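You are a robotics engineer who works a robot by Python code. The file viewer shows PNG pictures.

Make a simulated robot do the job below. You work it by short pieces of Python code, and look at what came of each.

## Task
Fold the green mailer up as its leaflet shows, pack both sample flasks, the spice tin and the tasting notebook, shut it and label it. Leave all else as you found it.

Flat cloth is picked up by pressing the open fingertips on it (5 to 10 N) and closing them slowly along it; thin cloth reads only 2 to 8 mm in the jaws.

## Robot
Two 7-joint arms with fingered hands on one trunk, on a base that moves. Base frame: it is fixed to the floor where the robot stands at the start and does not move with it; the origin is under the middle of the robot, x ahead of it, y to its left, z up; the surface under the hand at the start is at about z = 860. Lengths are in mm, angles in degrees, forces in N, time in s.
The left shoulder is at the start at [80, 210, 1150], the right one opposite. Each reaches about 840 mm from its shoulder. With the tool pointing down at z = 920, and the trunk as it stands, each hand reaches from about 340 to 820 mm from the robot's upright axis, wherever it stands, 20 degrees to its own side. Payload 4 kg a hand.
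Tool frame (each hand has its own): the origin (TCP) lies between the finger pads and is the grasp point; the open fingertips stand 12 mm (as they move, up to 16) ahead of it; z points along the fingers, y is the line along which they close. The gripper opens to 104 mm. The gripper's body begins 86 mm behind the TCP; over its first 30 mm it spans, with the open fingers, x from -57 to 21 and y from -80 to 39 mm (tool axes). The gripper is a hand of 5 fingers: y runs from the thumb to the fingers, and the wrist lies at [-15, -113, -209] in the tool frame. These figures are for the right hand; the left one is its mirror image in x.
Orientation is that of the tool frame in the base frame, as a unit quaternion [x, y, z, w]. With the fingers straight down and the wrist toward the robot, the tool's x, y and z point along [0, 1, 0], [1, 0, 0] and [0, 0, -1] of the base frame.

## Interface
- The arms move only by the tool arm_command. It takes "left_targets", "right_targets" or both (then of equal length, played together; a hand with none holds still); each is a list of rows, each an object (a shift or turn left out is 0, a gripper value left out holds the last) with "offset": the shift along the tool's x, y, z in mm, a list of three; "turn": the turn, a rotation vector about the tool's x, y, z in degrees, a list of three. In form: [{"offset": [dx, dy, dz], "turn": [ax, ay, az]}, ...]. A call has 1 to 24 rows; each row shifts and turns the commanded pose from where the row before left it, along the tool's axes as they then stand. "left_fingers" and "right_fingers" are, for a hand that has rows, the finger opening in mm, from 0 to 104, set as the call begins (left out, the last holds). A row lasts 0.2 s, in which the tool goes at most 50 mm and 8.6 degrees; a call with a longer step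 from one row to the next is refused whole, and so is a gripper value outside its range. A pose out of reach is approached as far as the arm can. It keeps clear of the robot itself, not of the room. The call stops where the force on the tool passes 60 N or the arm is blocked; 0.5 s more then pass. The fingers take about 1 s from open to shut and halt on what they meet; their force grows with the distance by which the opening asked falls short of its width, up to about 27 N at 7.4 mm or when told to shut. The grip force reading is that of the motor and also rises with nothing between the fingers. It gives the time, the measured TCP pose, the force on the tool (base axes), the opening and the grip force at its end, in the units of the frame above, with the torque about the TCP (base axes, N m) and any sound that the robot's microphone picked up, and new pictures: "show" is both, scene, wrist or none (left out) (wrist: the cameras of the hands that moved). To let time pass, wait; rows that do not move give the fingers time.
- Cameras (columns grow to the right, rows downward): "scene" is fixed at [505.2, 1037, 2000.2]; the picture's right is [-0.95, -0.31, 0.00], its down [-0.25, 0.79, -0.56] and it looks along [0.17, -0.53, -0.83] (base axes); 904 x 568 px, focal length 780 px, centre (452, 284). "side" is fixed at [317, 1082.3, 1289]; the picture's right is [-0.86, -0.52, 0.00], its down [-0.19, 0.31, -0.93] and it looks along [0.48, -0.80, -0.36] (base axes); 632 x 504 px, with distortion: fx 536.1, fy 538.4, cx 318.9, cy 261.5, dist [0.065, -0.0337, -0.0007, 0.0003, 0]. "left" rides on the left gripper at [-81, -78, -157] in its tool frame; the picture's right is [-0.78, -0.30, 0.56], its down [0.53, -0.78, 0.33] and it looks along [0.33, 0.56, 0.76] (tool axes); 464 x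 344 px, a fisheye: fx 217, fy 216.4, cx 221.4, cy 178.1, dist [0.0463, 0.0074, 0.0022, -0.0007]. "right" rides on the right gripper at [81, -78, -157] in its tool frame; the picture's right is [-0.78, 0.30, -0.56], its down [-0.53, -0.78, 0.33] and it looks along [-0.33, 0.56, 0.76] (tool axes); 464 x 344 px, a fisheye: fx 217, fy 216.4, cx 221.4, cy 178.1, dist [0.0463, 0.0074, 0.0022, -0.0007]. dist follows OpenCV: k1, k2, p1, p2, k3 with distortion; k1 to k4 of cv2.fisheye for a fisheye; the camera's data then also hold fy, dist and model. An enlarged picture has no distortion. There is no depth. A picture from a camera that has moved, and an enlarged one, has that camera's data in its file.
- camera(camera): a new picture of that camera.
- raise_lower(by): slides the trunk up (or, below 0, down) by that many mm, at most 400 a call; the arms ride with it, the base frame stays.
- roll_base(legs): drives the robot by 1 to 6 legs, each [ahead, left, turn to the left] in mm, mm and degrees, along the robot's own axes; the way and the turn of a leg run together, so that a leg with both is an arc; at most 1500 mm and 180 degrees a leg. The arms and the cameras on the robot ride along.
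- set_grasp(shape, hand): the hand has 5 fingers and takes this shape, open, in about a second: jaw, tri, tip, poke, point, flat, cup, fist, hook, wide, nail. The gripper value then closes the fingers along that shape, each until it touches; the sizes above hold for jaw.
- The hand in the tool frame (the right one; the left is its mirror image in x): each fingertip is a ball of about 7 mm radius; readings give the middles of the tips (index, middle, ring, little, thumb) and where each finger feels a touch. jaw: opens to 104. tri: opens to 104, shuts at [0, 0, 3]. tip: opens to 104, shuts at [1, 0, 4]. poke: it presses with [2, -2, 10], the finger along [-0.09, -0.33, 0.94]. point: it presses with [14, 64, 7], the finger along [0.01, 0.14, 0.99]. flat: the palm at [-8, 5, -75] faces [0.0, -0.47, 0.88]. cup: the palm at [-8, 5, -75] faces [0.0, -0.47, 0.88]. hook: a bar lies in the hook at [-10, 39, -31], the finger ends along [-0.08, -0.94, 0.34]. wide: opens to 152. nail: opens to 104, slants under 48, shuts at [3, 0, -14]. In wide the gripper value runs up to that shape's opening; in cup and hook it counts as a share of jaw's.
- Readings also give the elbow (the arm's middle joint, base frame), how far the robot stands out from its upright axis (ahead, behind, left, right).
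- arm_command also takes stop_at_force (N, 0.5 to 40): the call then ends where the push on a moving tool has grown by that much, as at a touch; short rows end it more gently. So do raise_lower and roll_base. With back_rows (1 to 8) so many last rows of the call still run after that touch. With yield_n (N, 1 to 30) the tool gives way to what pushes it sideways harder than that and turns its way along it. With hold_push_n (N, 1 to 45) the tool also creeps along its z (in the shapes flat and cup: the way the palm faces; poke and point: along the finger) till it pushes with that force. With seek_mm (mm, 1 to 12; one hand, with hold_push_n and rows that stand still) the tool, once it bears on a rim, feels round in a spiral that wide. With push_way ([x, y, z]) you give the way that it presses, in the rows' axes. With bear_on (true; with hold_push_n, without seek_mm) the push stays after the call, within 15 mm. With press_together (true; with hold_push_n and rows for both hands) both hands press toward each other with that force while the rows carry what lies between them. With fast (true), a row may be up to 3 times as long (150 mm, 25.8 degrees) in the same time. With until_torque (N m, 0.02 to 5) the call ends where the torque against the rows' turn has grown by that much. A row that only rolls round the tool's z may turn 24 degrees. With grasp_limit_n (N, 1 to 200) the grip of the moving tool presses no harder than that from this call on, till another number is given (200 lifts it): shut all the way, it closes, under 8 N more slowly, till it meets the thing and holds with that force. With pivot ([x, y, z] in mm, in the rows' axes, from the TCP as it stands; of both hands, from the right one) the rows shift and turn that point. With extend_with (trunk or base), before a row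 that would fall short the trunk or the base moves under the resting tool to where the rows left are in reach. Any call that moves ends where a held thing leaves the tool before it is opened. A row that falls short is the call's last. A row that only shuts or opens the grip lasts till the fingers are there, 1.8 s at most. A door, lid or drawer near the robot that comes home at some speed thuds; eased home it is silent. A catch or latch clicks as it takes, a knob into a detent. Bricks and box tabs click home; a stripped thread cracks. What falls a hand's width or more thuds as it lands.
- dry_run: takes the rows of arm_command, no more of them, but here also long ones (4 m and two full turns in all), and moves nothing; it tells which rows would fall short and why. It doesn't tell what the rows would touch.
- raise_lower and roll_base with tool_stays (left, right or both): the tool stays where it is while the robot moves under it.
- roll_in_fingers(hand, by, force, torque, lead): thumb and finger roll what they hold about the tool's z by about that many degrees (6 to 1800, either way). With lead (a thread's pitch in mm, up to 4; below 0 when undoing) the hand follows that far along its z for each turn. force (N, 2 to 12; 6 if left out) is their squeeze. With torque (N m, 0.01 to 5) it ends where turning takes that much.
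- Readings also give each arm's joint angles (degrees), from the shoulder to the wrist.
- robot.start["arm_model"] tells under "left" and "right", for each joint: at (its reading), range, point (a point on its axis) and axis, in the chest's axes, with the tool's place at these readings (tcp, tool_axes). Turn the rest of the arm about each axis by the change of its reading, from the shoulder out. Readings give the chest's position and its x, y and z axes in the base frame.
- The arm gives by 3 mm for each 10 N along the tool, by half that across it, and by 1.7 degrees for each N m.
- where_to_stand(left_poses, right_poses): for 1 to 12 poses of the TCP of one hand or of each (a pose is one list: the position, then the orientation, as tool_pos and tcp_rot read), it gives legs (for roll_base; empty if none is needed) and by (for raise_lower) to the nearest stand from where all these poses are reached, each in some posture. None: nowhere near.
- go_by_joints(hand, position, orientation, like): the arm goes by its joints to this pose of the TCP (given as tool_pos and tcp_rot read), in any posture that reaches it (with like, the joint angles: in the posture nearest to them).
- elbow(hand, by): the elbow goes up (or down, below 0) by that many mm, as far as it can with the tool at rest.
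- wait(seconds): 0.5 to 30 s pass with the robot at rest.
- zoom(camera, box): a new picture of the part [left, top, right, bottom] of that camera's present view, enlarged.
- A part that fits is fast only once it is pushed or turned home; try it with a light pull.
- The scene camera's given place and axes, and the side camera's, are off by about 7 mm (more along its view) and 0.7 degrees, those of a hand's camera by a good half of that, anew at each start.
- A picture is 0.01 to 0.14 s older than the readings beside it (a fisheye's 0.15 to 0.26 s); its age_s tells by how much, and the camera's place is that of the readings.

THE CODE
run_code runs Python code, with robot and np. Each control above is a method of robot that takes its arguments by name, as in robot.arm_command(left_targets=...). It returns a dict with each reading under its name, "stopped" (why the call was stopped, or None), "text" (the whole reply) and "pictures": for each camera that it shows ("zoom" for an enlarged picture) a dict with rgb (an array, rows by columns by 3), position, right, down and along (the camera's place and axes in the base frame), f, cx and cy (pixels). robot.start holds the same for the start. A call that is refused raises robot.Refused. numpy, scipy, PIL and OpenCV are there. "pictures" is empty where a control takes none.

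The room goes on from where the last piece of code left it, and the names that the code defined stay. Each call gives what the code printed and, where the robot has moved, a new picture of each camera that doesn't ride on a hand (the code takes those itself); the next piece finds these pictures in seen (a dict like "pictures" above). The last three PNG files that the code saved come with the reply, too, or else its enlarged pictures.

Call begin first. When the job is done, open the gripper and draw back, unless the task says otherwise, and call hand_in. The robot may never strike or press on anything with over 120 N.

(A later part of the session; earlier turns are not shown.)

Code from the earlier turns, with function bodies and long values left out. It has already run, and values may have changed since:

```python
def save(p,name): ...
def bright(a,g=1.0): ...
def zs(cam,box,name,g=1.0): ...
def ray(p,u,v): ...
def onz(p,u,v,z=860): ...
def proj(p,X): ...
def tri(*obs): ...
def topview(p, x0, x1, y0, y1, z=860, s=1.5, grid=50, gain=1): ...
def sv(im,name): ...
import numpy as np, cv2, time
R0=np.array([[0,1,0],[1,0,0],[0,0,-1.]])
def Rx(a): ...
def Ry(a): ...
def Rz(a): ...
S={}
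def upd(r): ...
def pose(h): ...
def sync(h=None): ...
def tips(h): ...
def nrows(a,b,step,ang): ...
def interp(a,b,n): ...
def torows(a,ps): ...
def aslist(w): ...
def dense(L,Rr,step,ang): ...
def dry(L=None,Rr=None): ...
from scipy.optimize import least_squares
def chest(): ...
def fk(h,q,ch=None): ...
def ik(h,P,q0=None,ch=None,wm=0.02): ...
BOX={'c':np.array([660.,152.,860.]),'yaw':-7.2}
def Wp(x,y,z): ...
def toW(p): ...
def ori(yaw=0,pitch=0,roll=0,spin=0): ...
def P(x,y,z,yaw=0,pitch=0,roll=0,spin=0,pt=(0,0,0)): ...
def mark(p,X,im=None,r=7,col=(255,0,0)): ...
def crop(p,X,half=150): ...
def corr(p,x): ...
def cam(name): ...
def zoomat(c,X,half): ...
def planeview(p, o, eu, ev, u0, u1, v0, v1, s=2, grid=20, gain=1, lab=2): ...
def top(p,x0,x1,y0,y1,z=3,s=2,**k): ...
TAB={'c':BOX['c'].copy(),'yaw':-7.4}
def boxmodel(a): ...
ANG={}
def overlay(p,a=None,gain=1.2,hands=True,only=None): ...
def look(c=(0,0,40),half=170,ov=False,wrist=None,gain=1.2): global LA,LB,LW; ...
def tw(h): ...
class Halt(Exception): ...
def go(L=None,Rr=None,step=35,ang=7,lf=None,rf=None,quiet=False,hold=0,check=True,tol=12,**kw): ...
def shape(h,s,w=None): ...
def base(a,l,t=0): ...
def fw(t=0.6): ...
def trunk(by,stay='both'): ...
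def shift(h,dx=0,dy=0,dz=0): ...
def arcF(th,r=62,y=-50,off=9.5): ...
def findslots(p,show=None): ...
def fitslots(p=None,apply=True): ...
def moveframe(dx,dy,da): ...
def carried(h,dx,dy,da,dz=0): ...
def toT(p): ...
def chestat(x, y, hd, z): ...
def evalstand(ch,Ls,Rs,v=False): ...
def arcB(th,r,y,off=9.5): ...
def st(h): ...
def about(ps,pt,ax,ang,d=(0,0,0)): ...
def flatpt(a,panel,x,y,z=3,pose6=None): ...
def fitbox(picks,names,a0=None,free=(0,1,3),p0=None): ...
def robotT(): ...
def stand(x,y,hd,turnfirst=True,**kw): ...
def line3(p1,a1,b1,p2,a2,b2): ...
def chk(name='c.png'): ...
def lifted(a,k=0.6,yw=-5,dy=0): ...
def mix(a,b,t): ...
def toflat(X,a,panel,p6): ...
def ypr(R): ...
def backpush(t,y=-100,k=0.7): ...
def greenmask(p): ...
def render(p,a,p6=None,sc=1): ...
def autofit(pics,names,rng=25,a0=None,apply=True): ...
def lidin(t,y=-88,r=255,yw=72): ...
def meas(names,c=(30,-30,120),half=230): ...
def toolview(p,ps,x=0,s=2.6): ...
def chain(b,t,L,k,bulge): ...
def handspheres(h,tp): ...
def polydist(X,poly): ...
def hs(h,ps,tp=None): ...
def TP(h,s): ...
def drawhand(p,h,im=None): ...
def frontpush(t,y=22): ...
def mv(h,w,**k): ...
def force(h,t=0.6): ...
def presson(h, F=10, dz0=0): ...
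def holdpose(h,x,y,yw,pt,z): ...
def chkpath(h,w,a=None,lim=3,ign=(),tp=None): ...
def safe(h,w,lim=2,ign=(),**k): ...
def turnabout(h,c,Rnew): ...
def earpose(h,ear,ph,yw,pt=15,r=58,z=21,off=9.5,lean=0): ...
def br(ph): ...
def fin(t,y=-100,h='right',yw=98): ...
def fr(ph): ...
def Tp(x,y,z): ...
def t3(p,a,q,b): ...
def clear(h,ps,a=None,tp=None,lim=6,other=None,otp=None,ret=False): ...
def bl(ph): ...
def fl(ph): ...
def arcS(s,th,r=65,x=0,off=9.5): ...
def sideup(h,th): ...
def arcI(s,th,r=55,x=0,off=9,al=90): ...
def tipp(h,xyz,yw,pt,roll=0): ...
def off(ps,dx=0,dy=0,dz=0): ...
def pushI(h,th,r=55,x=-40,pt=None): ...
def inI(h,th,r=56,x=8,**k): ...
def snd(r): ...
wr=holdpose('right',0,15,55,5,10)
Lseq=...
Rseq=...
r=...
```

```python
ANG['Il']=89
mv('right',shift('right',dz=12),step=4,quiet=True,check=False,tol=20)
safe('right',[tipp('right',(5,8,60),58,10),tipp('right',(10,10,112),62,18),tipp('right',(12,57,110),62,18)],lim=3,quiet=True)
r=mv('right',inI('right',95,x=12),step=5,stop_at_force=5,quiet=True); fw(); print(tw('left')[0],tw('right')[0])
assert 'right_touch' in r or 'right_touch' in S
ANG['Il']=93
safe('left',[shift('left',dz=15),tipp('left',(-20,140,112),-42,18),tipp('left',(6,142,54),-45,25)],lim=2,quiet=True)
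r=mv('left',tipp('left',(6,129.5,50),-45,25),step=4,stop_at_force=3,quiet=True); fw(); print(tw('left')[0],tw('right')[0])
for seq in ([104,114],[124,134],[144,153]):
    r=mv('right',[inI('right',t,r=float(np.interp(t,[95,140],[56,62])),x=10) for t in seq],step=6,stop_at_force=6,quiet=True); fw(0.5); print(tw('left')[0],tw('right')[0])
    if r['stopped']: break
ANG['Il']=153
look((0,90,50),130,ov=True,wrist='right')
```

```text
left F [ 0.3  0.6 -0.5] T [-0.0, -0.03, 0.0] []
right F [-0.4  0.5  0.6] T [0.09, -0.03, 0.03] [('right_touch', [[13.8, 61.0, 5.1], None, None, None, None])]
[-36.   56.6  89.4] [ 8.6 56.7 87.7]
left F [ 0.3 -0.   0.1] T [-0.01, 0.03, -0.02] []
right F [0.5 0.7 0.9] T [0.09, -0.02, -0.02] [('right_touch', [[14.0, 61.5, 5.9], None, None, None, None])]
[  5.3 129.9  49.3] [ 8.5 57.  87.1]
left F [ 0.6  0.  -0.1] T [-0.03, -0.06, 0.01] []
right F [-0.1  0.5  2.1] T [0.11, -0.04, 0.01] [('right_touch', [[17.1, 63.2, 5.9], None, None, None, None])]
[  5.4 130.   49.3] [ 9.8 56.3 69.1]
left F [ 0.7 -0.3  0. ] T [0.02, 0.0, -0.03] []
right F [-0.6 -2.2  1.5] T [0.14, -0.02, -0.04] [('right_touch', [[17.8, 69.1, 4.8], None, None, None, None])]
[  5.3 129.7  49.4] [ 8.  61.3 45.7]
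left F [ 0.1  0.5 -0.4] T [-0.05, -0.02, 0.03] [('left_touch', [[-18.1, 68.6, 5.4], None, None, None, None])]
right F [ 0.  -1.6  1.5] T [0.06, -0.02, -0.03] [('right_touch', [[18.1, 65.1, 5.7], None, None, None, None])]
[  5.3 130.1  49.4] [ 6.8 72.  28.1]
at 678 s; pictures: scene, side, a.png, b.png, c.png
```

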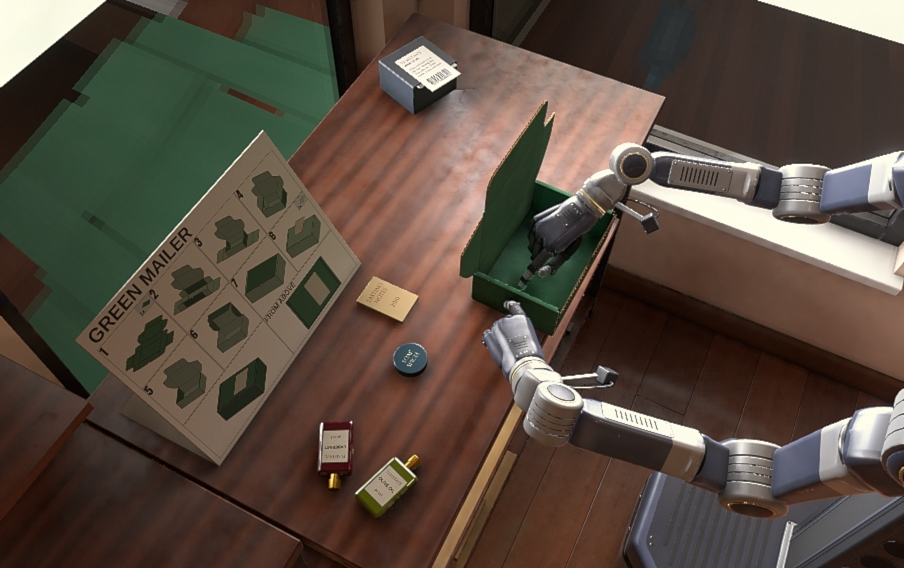

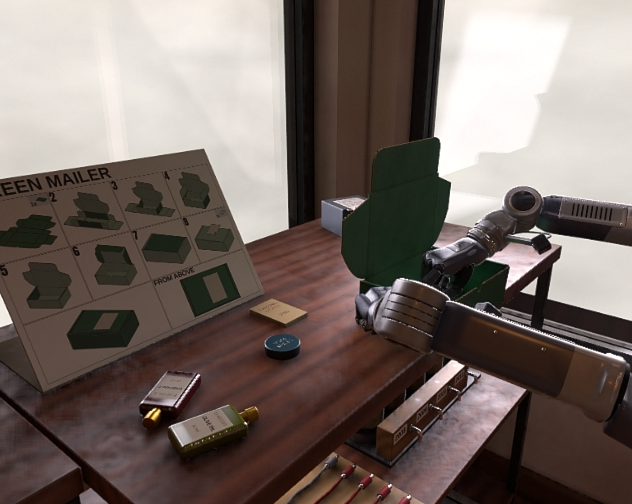

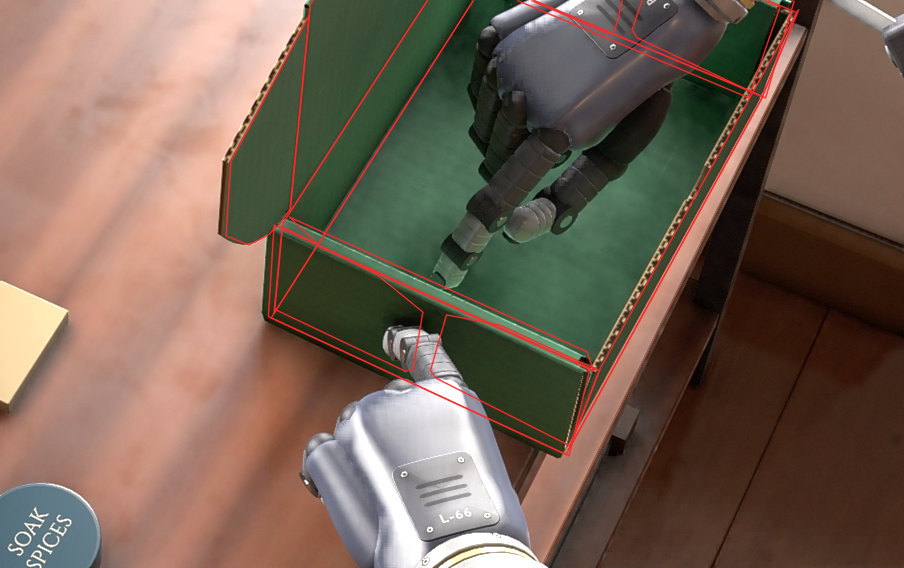

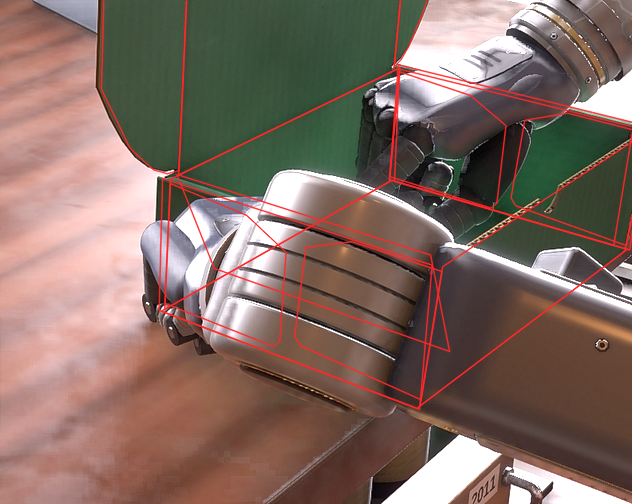

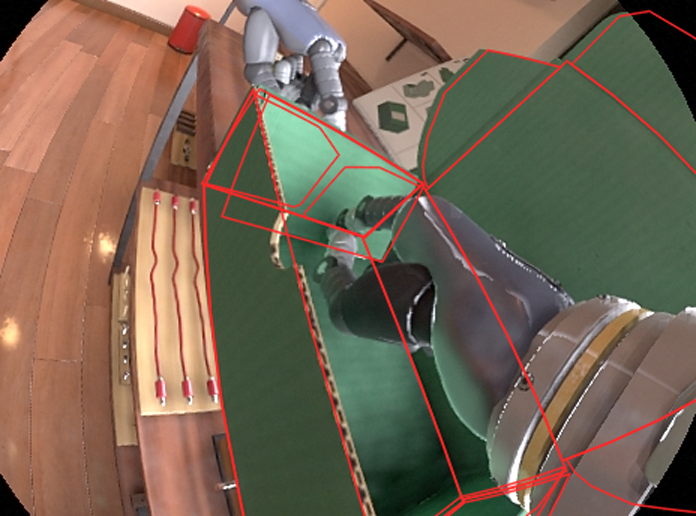

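```python
r=go(tipp('left',(7,128.5,46),-45,25),tipp('right',(9,82,18),62,20),step=3,quiet=True,check=False,tol=20); fw(0.5); print(tw('left')[0],tw('right')[0])
for i in range(9):
    r=go(shift('left',dy=-1.8 if i<4 else -0.5),shift('right',dy=4.2 if i<4 else 3.2),step=3,quiet=True,check=False,tol=25); snd(r); r2=upd(robot.wait(seconds=0.5)); snd(r2)
    fl_,fr_=[np.array(S[h+'_wrist_force'])@Rz(BOX['yaw']) for h in('left','right')]
    print(fl_,fr_,tw('left')[0],tw('right')[0],'gap %.1f'%(tw('left')[0][1]-tw('right')[0][1]))
    if 'click' in r['text']+r2['text'] or abs(fr_[1])>19: break
look((0,90,40),110,wrist='right')
```

```text
left F [-0.7  1.8  0.9] T [-0.11, -0.03, 0.05] [('left_touch', [[-18.9, 67.7, 4.9], None, None, None, None])]
right F [-0.6 -0.8  0.8] T [0.09, -0.0, 0.03] [('right_touch', [[18.6, 68.9, 5.2], None, None, None, None])]
[  4.9 129.4  46.9] [ 5.6 84.  20.6]
[-1.2  4.6  1.4] [-0.1 -4.4  1.4] [  6.1 129.1  47.5] [ 7.5 82.7 19.7] gap 46.4
[-0.5  8.3  2.3] [-0.6 -8.   0.8] [  7.7 130.7  48.5] [ 8.3 84.9 20.9] gap 45.8
[ 0.7 12.2  0.7] [ -0.1 -11.8   0.9] [  8.8 131.   46.2] [ 8.8 88.8 20.2] gap 42.2
[ 0.8 13.3 -0.6] [  0.  -12.6   0.4] [  9.3 128.4  47.3] [10.  93.1 22.9] gap 35.2
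[-0.7 14.2  0.1] [  0.6 -12.    0.4] [  7.7 127.   47.2] [ 7.8 98.3 21.3] gap 28.7
SOUND ['heard: click, click']
[-0.7 12.   0.1] [  0.1 -11.6  -0.1] [  8.5 125.1  47.9] [  9.2 100.3  21.4] gap 24.8
at 689 s; pictures: scene, side, a.png, b.png, c.png
```

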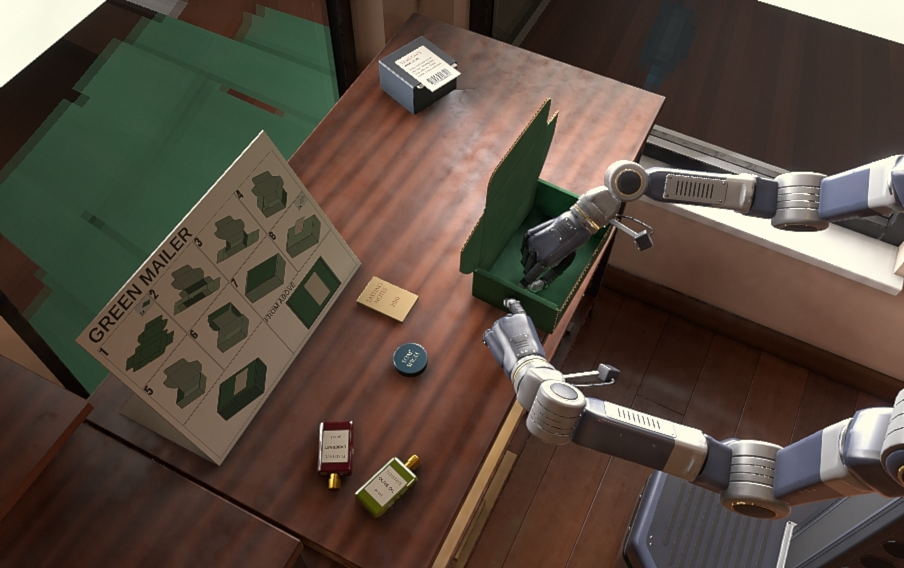

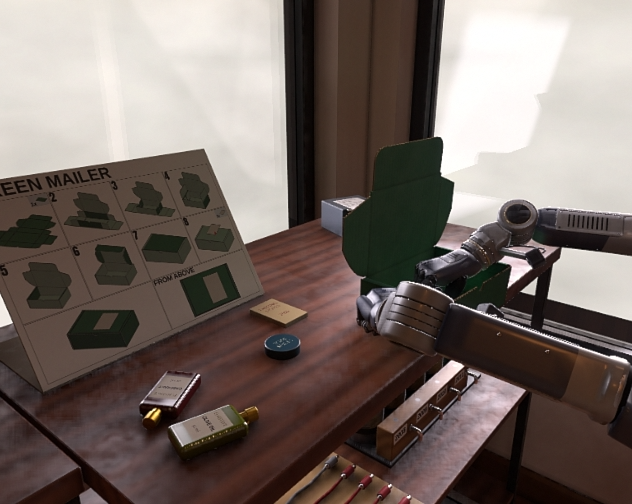

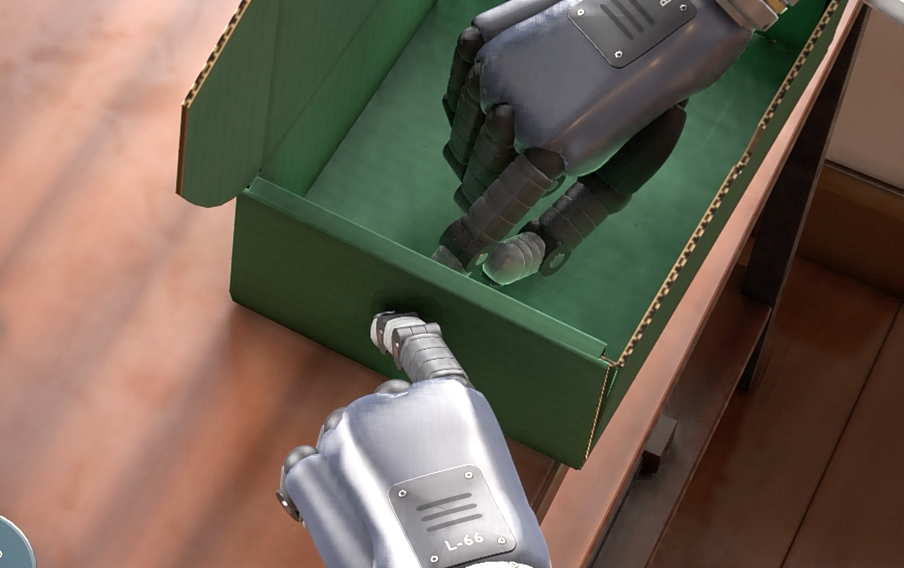

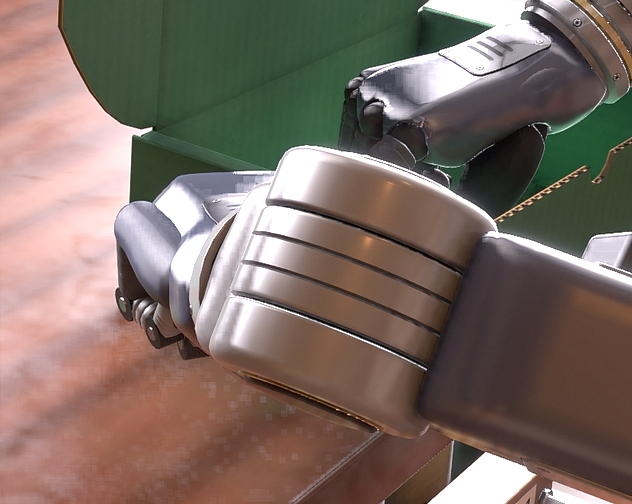

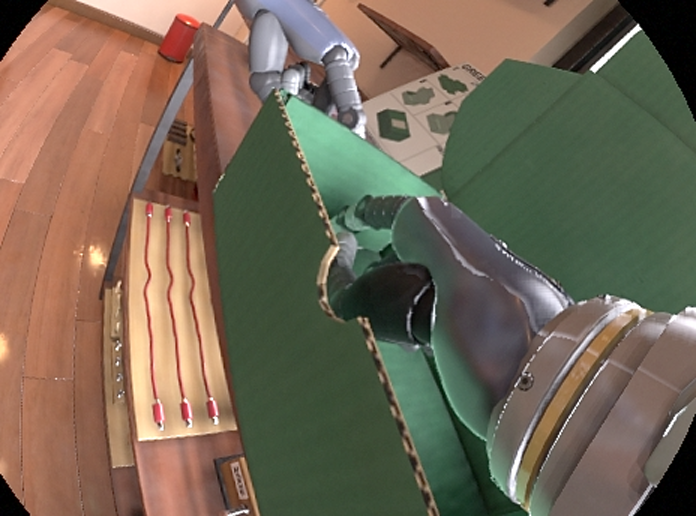

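```python
r=go(shift('left',dy=10),shift('right',dy=-14,dz=1),step=3,quiet=True,check=False,tol=25); snd(r); snd(fw(0.5))
sync(); ANG['Il']=180
r=go([shift('left',dy=15),shift('left',dx=-20,dy=30,dz=40),shift('left',dx=-80,dy=50,dz=80),holdpose('left',-170,230,-25,25,160)],[tipp('right',(5,65,35),62,20),tipp('right',(0,40,115),55,15),tipp('right',(-100,-60,150),40,20),holdpose('right',-140,-170,25,25,160)]); snd(r)
look((0,0,50),170,ov=True)
```

```text
left F [-0.3 -0.6 -0.4] T [0.02, 0.01, 0.02] []
right F [0.  0.5 0.3] T [0.02, -0.02, 0.02] []
left W [-214.3  268.   134.2] err [ 0.9  2.1 -0.5] ae 0.1 F [-0.8 -0.2 -0.2] w 0.0 q [  4  -1  26 130  50 -86 -42] elb [-617.  332.   73.]
right W [-184.5 -205.6  135.1] err [0.7 0.3 0.4] ae 0.4 F [-0.2  0.1  0.1] w 96.0 q [ 85   3 -44 127  53 -88 -43] elb [-609.  -80.   70.]
at 695 s; pictures: scene, side, a.png, b.png
```

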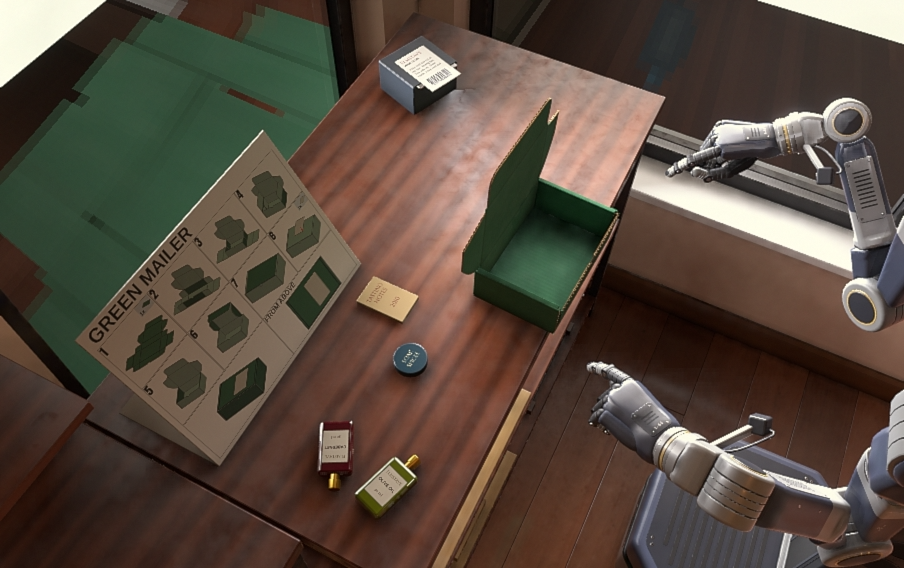

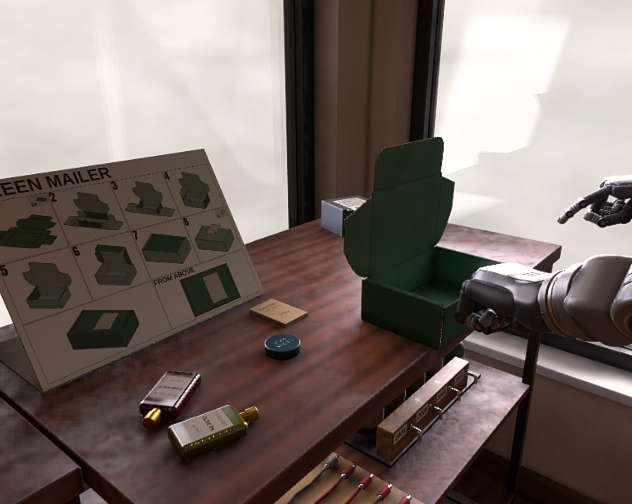

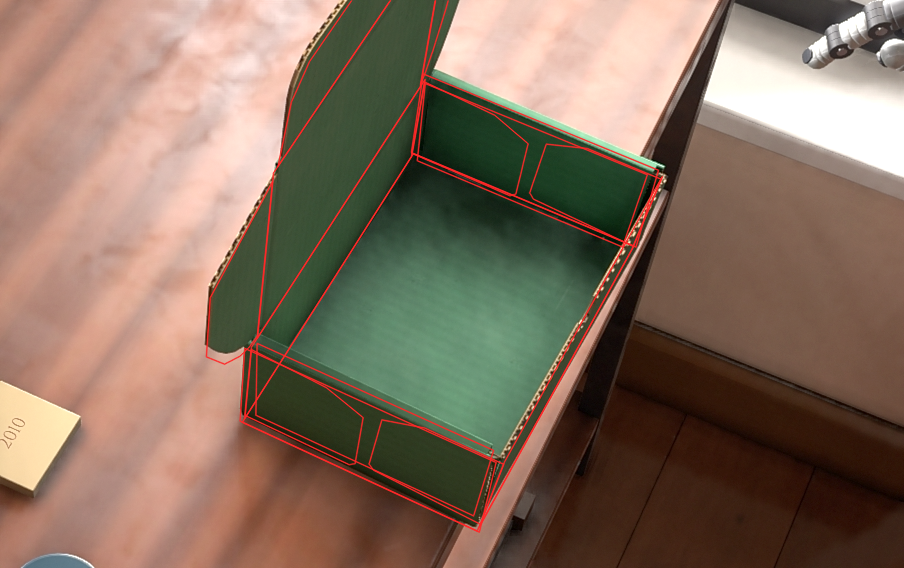

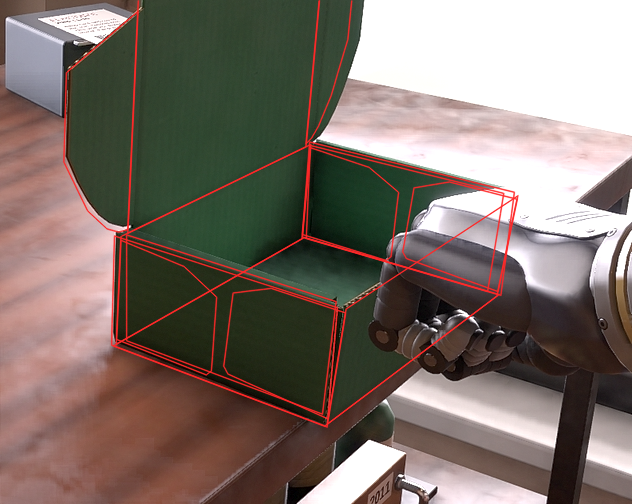

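```python
upd(robot.wait(seconds=0.5)); print(S['left_width'],S['left_fingertips'])
from scipy.ndimage import map_coordinates, gaussian_filter
def gness(im):
    a=im.astype(float)+6; return gaussian_filter((a[...,1]-a[...,0])/(a[...,1]+a[...,0]),0.8)
EDG={'scene':[((70,119.5,0.5),(-60,119.5,0.5)),((78,119.5,6),(78,119.5,68)),((65,-119.3,78.5),(-60,-119.3,78.5))],
     'side':[((70,119.5,0.5),(-60,119.5,0.5)),((78,119.5,6),(78,119.5,68)),((-78,105,0.5),(-78,20,0.5))]}
def edgefit(pics=None,apply=True,rng=10,EDG=EDG):
    pics=pics or {'scene':zoomat('scene',Wp(0,0,50),170),'side':zoomat('side',Wp(0,0,50),170)}
    obs=[]
    for c,p in pics.items():
        G=gness(p['rgb']); ctr=proj(p,Wp(0,0,40))[0]
        for a,b in EDG[c]:
            for t in np.linspace(0,1,12):
                X=np.array(a)*(1-t)+np.array(b)*t; u=proj(p,Wp(*X))[0]; d=proj(p,Wp(*(X+0.01*(np.array(b)-a))))[0]-u; d/=np.linalg.norm(d); n=np.array([-d[1],d[0]])
                if n@(u-ctr)<0: n=-n
                sc=p['f']/np.linalg.norm(Wp(*X)-p['position']); s=np.arange(-rng*sc,rng*sc,0.25); Q=u+s[:,None]*n
                g=map_coordinates(G,[Q[:,1],Q[:,0]],order=1,mode='nearest'); k=6; dg=g[:-2*k]-g[2*k:]; i=dg.argmax()
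                if dg[i]>0.07: obs.append((p,X,Q[i+k],n,sc))
    f=lambda x:np.array([(proj(p,Wp(*(Rz(x[2])@X+[x[0],x[1],0])))[0]-q)@n/sc for p,X,q,n,sc in obs])
    s=least_squares(f,np.zeros(3),loss='soft_l1',f_scale=0.5); print('edgefit',s.x.round(1),'n',len(obs),'med res %.2f'%np.median(np.abs(s.fun)))
    if apply: moveframe(*s.x)
edgefit(); edgefit()
look((0,0,50),150,ov=True)
wl=[tipp('left',(-110,75,60),-15,15),tipp('left',(-95,75,22),-15,15),tipp('left',(-35,75,22),-15,15)]
wr=[tipp('right',(-110,-75,60),15,15),tipp('right',(-95,-75,22),15,15),tipp('right',(-35,-75,22),15,15)]
print(dry(wl,wr)); print(chkpath('left',wl[:2],lim=8),chkpath('right',wr[:2],lim=8),clear('left',wl[1],other=wr[1],lim=15))
```

```text
0.0 [[-13.9, 62.8, -0.2], [9.9, -6.9, -57.9], [24.5, -9.8, -61.6], [36.8, -10.4, -67.6], [-17.9, 31.1, -26.9]]
edgefit [ 0.4 -5.7 -1.3] n 72 med res 0.66
box in table frame [-67.7  50.1   0. ] -5.0
edgefit [ 0.1 -0.1  0. ] n 72 med res 0.57
box in table frame [-67.6  49.9   0. ] -5.0
every row is in reach
left fingertips at the last pose, as now bent (base frame): [[567.0, 299.0, 883.0], [505.0, 358.0, 921.0], [508.0, 373.0, 924.0], [513.0, 385.0, 929.0], [532.0, 313.0, 901.0]]
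right fingertips at the last pose, as now bent (base frame): [[536.0, 153.0, 882.0], [455.0, 126.0, 919.0], [452.0, 110.0, 924.0], [452.0, 99.0, 929.0], [499.0, 154.0, 900.0]]
[(6.8, 'idx2', 'F', '20/21'), (6.8, 'idx3', 'F', '20/21')] [(7.3, 'idx2', 'F', '15/16'), (7.3, 'idx3', 'F', '15/16')] idx2-F:7 idx3-F:7 idx1-F:14
at 695 s; pictures: scene, side, a.png, b.png
```

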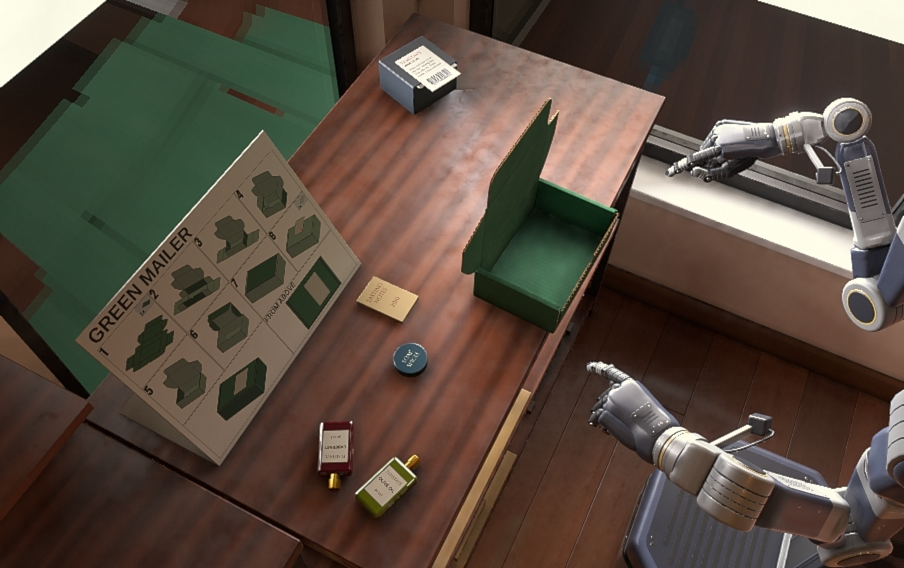

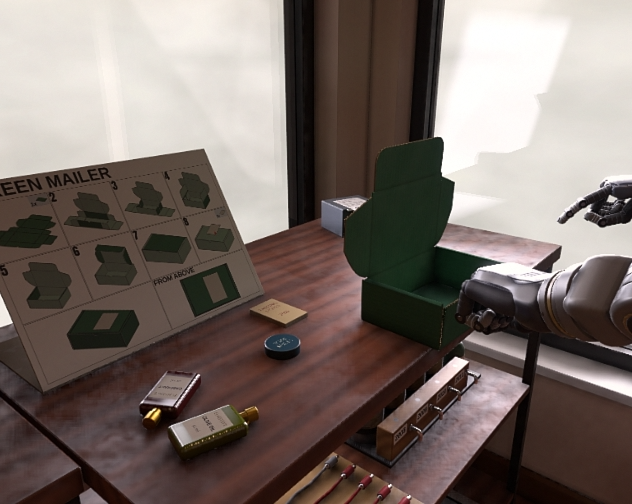

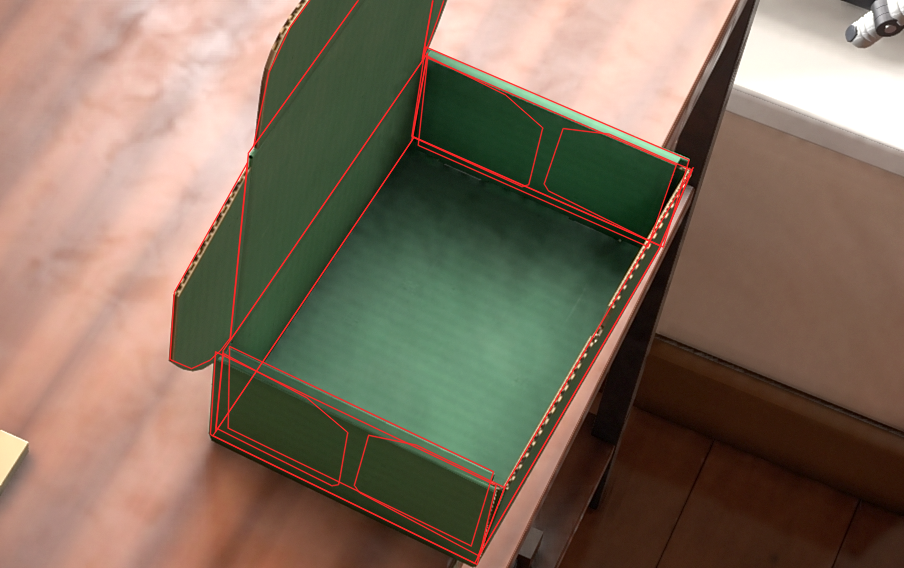

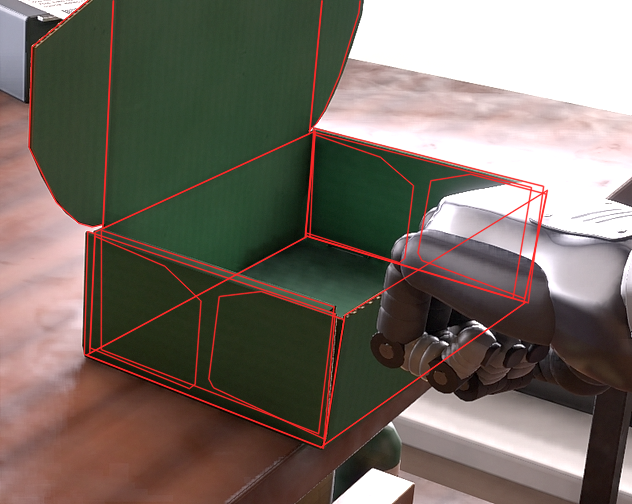

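```python
wl=[tipp('left',(-115,75,60),-15,20),tipp('left',(-97,75,18),-15,20)]
wr=[tipp('right',(-115,-75,60),15,20),tipp('right',(-97,-75,18),15,20)]
print(chkpath('left',wl,lim=6),chkpath('right',wr,lim=6))
go(wl,wr); 
r=go(tipp('left',(-38,75,18),-15,20),tipp('right',(-33,-75,18),15,20),step=6,stop_at_force=6,quiet=True); fw(0.5); print(tw('left')[0],tw('right')[0])
go([shift('left',dx=-20),shift('left',dx=-50,dy=40,dz=70),holdpose('left',-130,240,-25,15,170)],[shift('right',dx=-20),shift('right',dx=-50,dy=-40,dz=70),holdpose('right',-110,-230,25,15,170)])
moveframe(50,0,-2); edgefit(); edgefit()
look((0,0,50),170,ov=True)
```

```text
[] []
left W [-150.6  102.5   -3.1] err [-1.  -0.5 -0.8] ae 0.3 F [-0.2 -0.4  0.1] w 0.0 q [-17  -5  -7 107  -4 -45   5] elb [-641.  357.   76.]
right W [-147.5 -102.1    0.8] err [2.1 0.9 3.1] ae 0.4 F [ 0.4 -0.3  0.6] w 96.0 q [ 75 -30 -51 114  20 -53 -54] elb [-651.   72.  121.]
left F [-0.9  0.2 -0.5] T [-0.02, -0.02, 0.0] []
right F [-0.1 -0.1 -0.5] T [0.0, 0.0, 0.02] []
[-37.1  74.7  19.2] [-32.  -73.6  18.7]
left W [-174.7  279.5  155.4] err [3.6 2.2 0.5] ae 0.2 F [-0.5  0.9 -0.1] w 0.0 q [  10   21   14  121   36 -102  -34] elb [-506.  353.   86.]
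right W [-156.2 -265.6  154.4] err [ 2.2  1.8 -0.5] ae 0.3 F [-1.5  0.1  0.6] w 96.0 q [ 87  32 -52 117  61 -86 -25] elb [-602. -227.  108.]
box in table frame [-17.8  45.6   0. ] -7.0
edgefit [6.1 1.2 4.3] n 70 med res 0.81
box in table frame [-11.6  45.9   0. ] -2.7
edgefit [-0.6  0.1 -0.4] n 72 med res 0.82
box in table frame [-12.1  46.1   0. ] -3.1
at 704 s; pictures: scene, side, a.png, b.png
```

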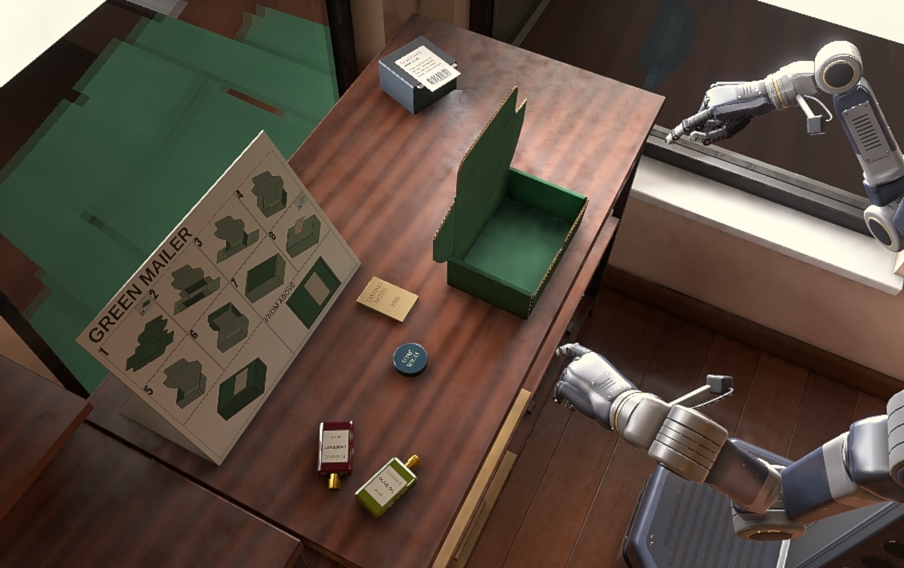

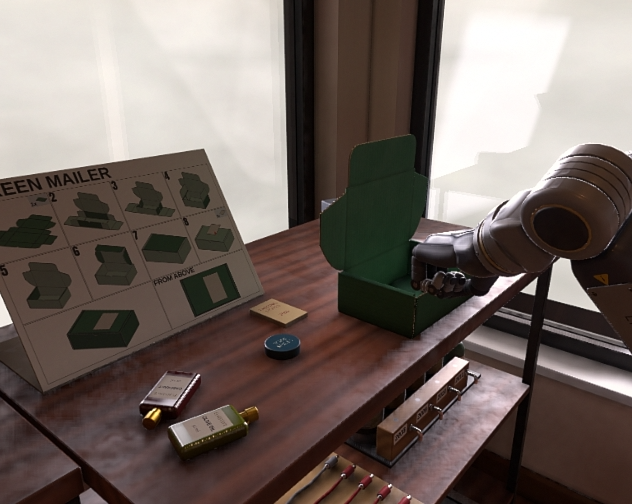

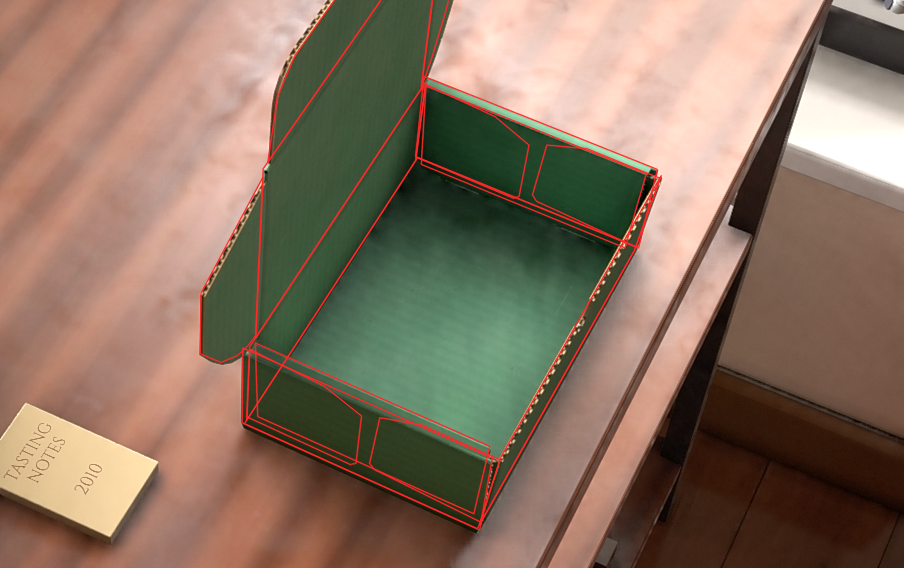

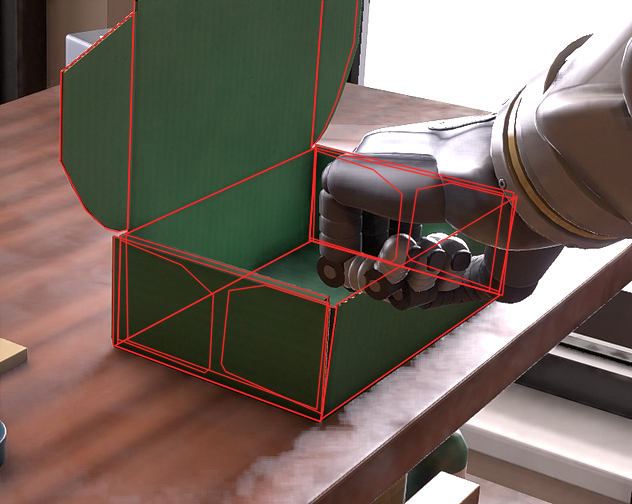

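```python
shape('left','tri',72); TRI72=np.array(S['left_fingertips'])
def topT(p,*a,**k):
    b=dict(BOX); BOX.update(c=TAB['c'].copy(),yaw=TAB['yaw'])
    try: return top(p,*a,**k)
    finally: BOX.update(b)
p=zoomat('scene',Tp(45,525,15),95); sv(topT(p,-60,150,440,610,z=22,s=4,grid=10,gain=1.3),'a.png')
p2=zoomat('side',Tp(45,525,15),85); sv(bright(p2['rgb'],1.4),'b.png')
p3=zoomat('scene',Tp(105,285,10),100); sv(np.hstack([topT(p3,15,205,190,370,z=10.3,s=3,grid=10,gain=1.0)[:, :], topT(p3,15,205,280,370,z=17,s=3,grid=10,gain=1.2)]),'c.png')
```

```text
left tri [[-9.0, 43.0, 4.2], [9.8, 42.5, 4.0], [25.3, -7.5, -55.6], [36.7, -7.9, -62.4], [0.3, -43.9, 2.6]] 70.7
at 708 s; pictures: scene, side, a.png, b.png, c.png
```

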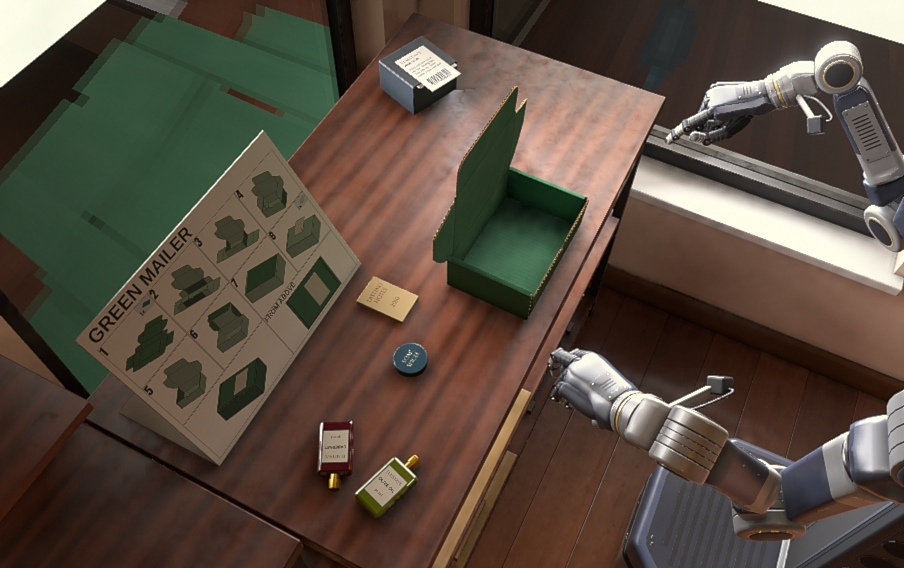

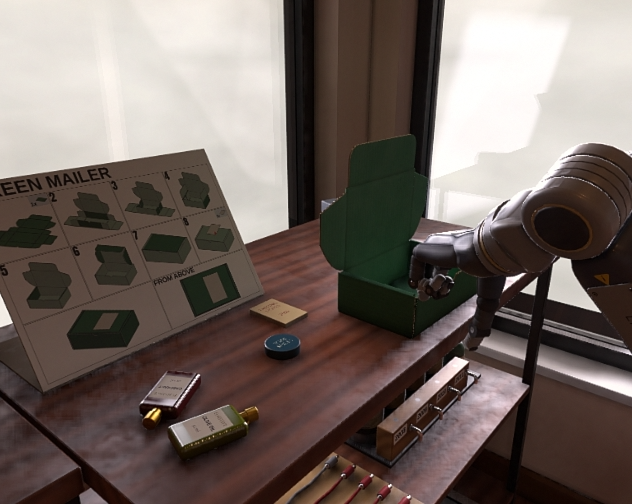

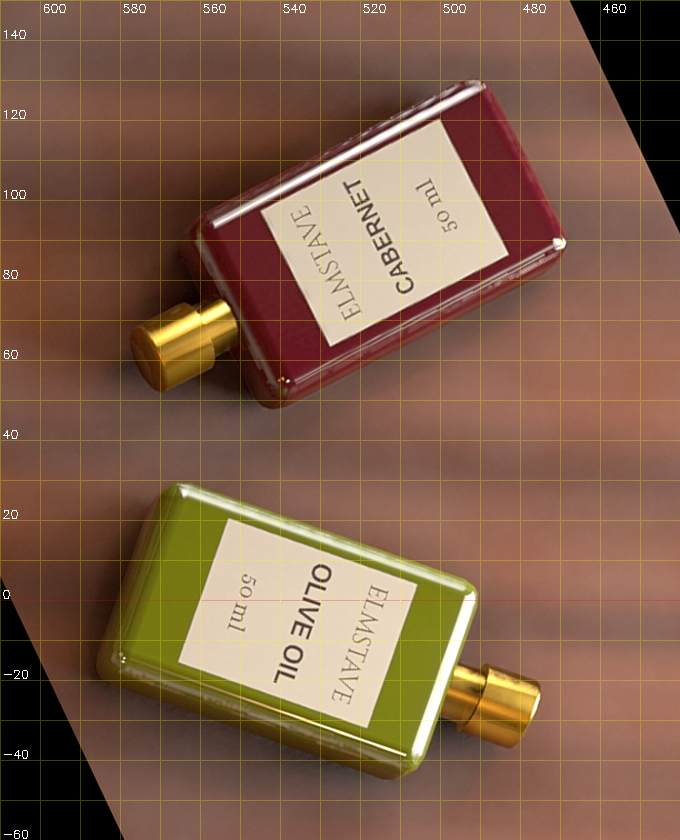

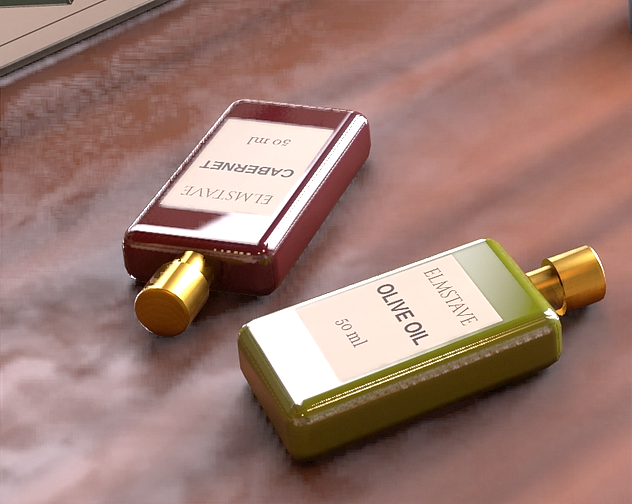

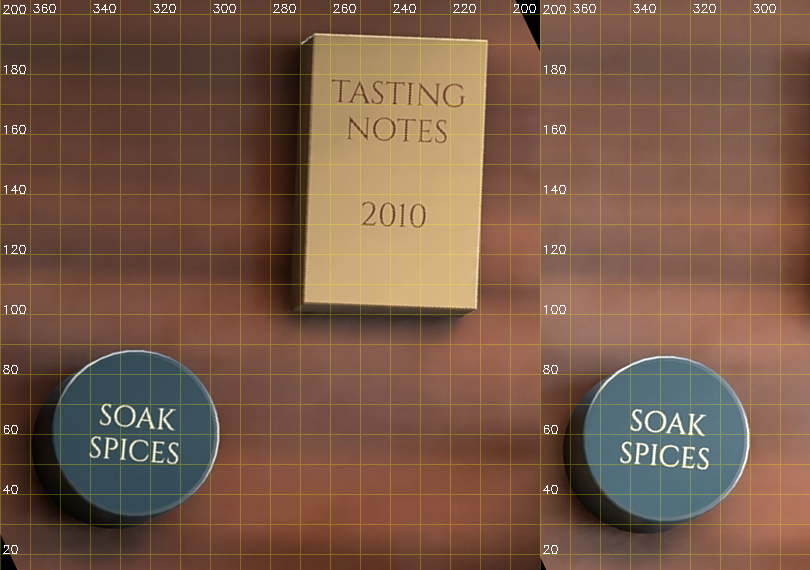

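```python
def PT_(x,y,z,yaw=0,pitch=0,roll=0,pt=(0,0,0)):
    R=Rz(TAB['yaw']+yaw)@Ry(-pitch)@Rx(roll)@R0; return (Tp(x,y,z)-R@np.array(pt,float),R)
u=lambda a:np.array([np.cos(np.radians(a)),np.sin(np.radians(a))])
gc=np.array([91.7,513.7])+3*u(117.5); go_=np.array([-5.7,535.4])+4*u(-109.3)
PICK={'cab':PT_(*gc,15.5,27.5),'oil':PT_(*go_,15.5,-19.3),'note':PT_(147.5,238,12.5,-92.2),'tin':PT_(58.5,328,13,-25)}
PLACE={'cab':P(2,-42,19,-88),'oil':P(10,36,19,-88),'note':P(5,0,38,0),'tin':P(5,0,49,-40)}
for k in PICK: print(k,'pick',clear('left',PICK[k],tp=TRI72,lim=12),'| place',clear('left',PLACE[k],tp=TRI72,lim=15))
Ls=list(PICK.values())+list(PLACE.values())+[off(p,dz=100) for p in PLACE.values()]
print(robotT(),S['chest position'])
for x,y,hd,z in[(-480,170,0,1232),(-500,150,0,1232),(-480,120,0,1232),(-480,170,-10,1232),(-480,170,0,1300),(-520,170,-15,1232),(-500,220,-15,1232)]:
    print(x,y,hd,z,evalstand(chestat(x,y,hd,z),Ls,[]))
evalstand(chestat(-490,170,-10,1260),Ls,[],True)
```

```text
cab pick idx3-table:4 mid3-table:4 th3-table:5 mid3-cab:11 th3-cab:11 idx3-cab:11 | place j6-T:-7 j6-Lid:-7 mid1-Ir:1 mid2-Ir:1 mid1-Br:4 idx3-base:5 mid2-Br:5
oil pick mid2-cab:3 mid3-cab:3 idx3-table:4 mid3-table:4 th3-table:5 mid3-oil:11 th3-oil:11 | place j6-Dl:-8 palm-Lid:5 idx3-base:5 mid3-base:5 th3-base:6 j6-Lid:6 idx3-table:8
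note pick idx3-table:1 mid3-table:2 th3-table:2 mid3-note:7 idx3-note:7 th3-note:8 j6-leaf:8 | place mid1-B:1 mid1-Lid:1 mid2-B:2 mid2-Lid:2 idx1-B:8 idx1-Lid:8 idx2-B:8
tin pick idx3-table:2 mid3-table:2 idx3-tin:3 th3-table:3 th3-tin:6 idx2-tin:10 mid3-tin:10 | place mid1-Lid:8 mid2-Lid:9 mid2-B:10 lit1-Lid:11 mid1-B:11 palm-Lid:13 mid3-B:14
[-675.2  131.6    0. ] [-5.5, 376.0, 1232.9]
-480 170 0 1232 (np.float64(0.0031189334125447904), np.float64(11.977382180461092))
-500 150 0 1232 (np.float64(5.570910774097426), np.float64(4.440892098500626e-16))
-480 120 0 1232 (np.float64(0.0029361245636709164), np.float64(12.957350938533285))
-480 170 -10 1232 (np.float64(0.005122617654412191), np.float64(9.39033669549977))
-480 170 0 1300 (np.float64(7.014070106911959), np.float64(4.440892098500626e-16))
-520 170 -15 1232 (np.float64(0.006759100254087848), np.float64(12.456307341355867))
-500 220 -15 1232 (np.float64(0.008988046253728657), np.float64(11.397787116763922))
left e 0.0 mg 44 [ 36.  23. -11.  84.  -4. -71.  13.] elbow T [-289.4  407.8  117.5] elbow chest [ 156.3  269.  -283. ]
left e 0.0 mg 29 [ 59.  18. -11.  91.  34. -86. -52.] elbow T [-332.4  418.3  109.4] elbow chest [ 112.1  271.9 -291.1]
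left e 0.0 mg 25 [ 17.  60. -36.  27.  68. -81. -89.] elbow T [-128.3  405.   238.7] elbow chest [ 315.3  294.3 -161.8]
left e 0.0 mg 40 [ 32.  17. -21.  93.  21. -75. -24.] elbow T [-316.3  394.1  108.6] elbow chest [ 132.1  250.9 -291.9]
left e 0.0 mg 41 [ -5.  40. -32.  65.  47. -74. -49.] elbow T [-201.1  325.4  160.4] elbow chest [ 257.5  203.2 -240.1]
left e 0.0 mg 34 [  7.  35. -33.  72.  49. -81. -56.] elbow T [-217.1  364.7  146.9] elbow chest [ 234.9  239.1 -253.6]
left e 0.0 mg 29 [-21.  28. -25.  84. -17. -86.  50.] elbow T [-264.   302.7  129. ] elbow chest [ 199.5  169.9 -271.5]
left e 0.0 mg 39 [-11.  26. -23.  89.   9. -76.   2.] elbow T [-265.9  328.4  123.9] elbow chest [ 193.1  194.9 -276.6]
left e 0.0 mg 32 [ -1.  50. -38.  73.  54. -83. -37.] elbow T [-158.9  332.4  196.9] elbow chest [ 297.9  217.5 -203.6]
left e 0.0 mg 28 [ 14.  48. -43.  80.  60. -87. -42.] elbow T [-165.8  388.8  189.5] elbow chest [ 281.3  271.8 -211. ]
left e 0.0 mg 15 [ -33.   37.   -8.   90.  -22. -100.   38.] elbow T [-254.5  250.   150.5] elbow chest [ 218.   119.6 -250. ]
left e 0.0 mg 21 [-22.  36.  -7.  95.   6. -94.  -1.] elbow T [-239.7  277.2  147.6] elbow chest [ 227.8  149.  -252.9]
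at 708 s; pictures: none, as the robot has not moved
```

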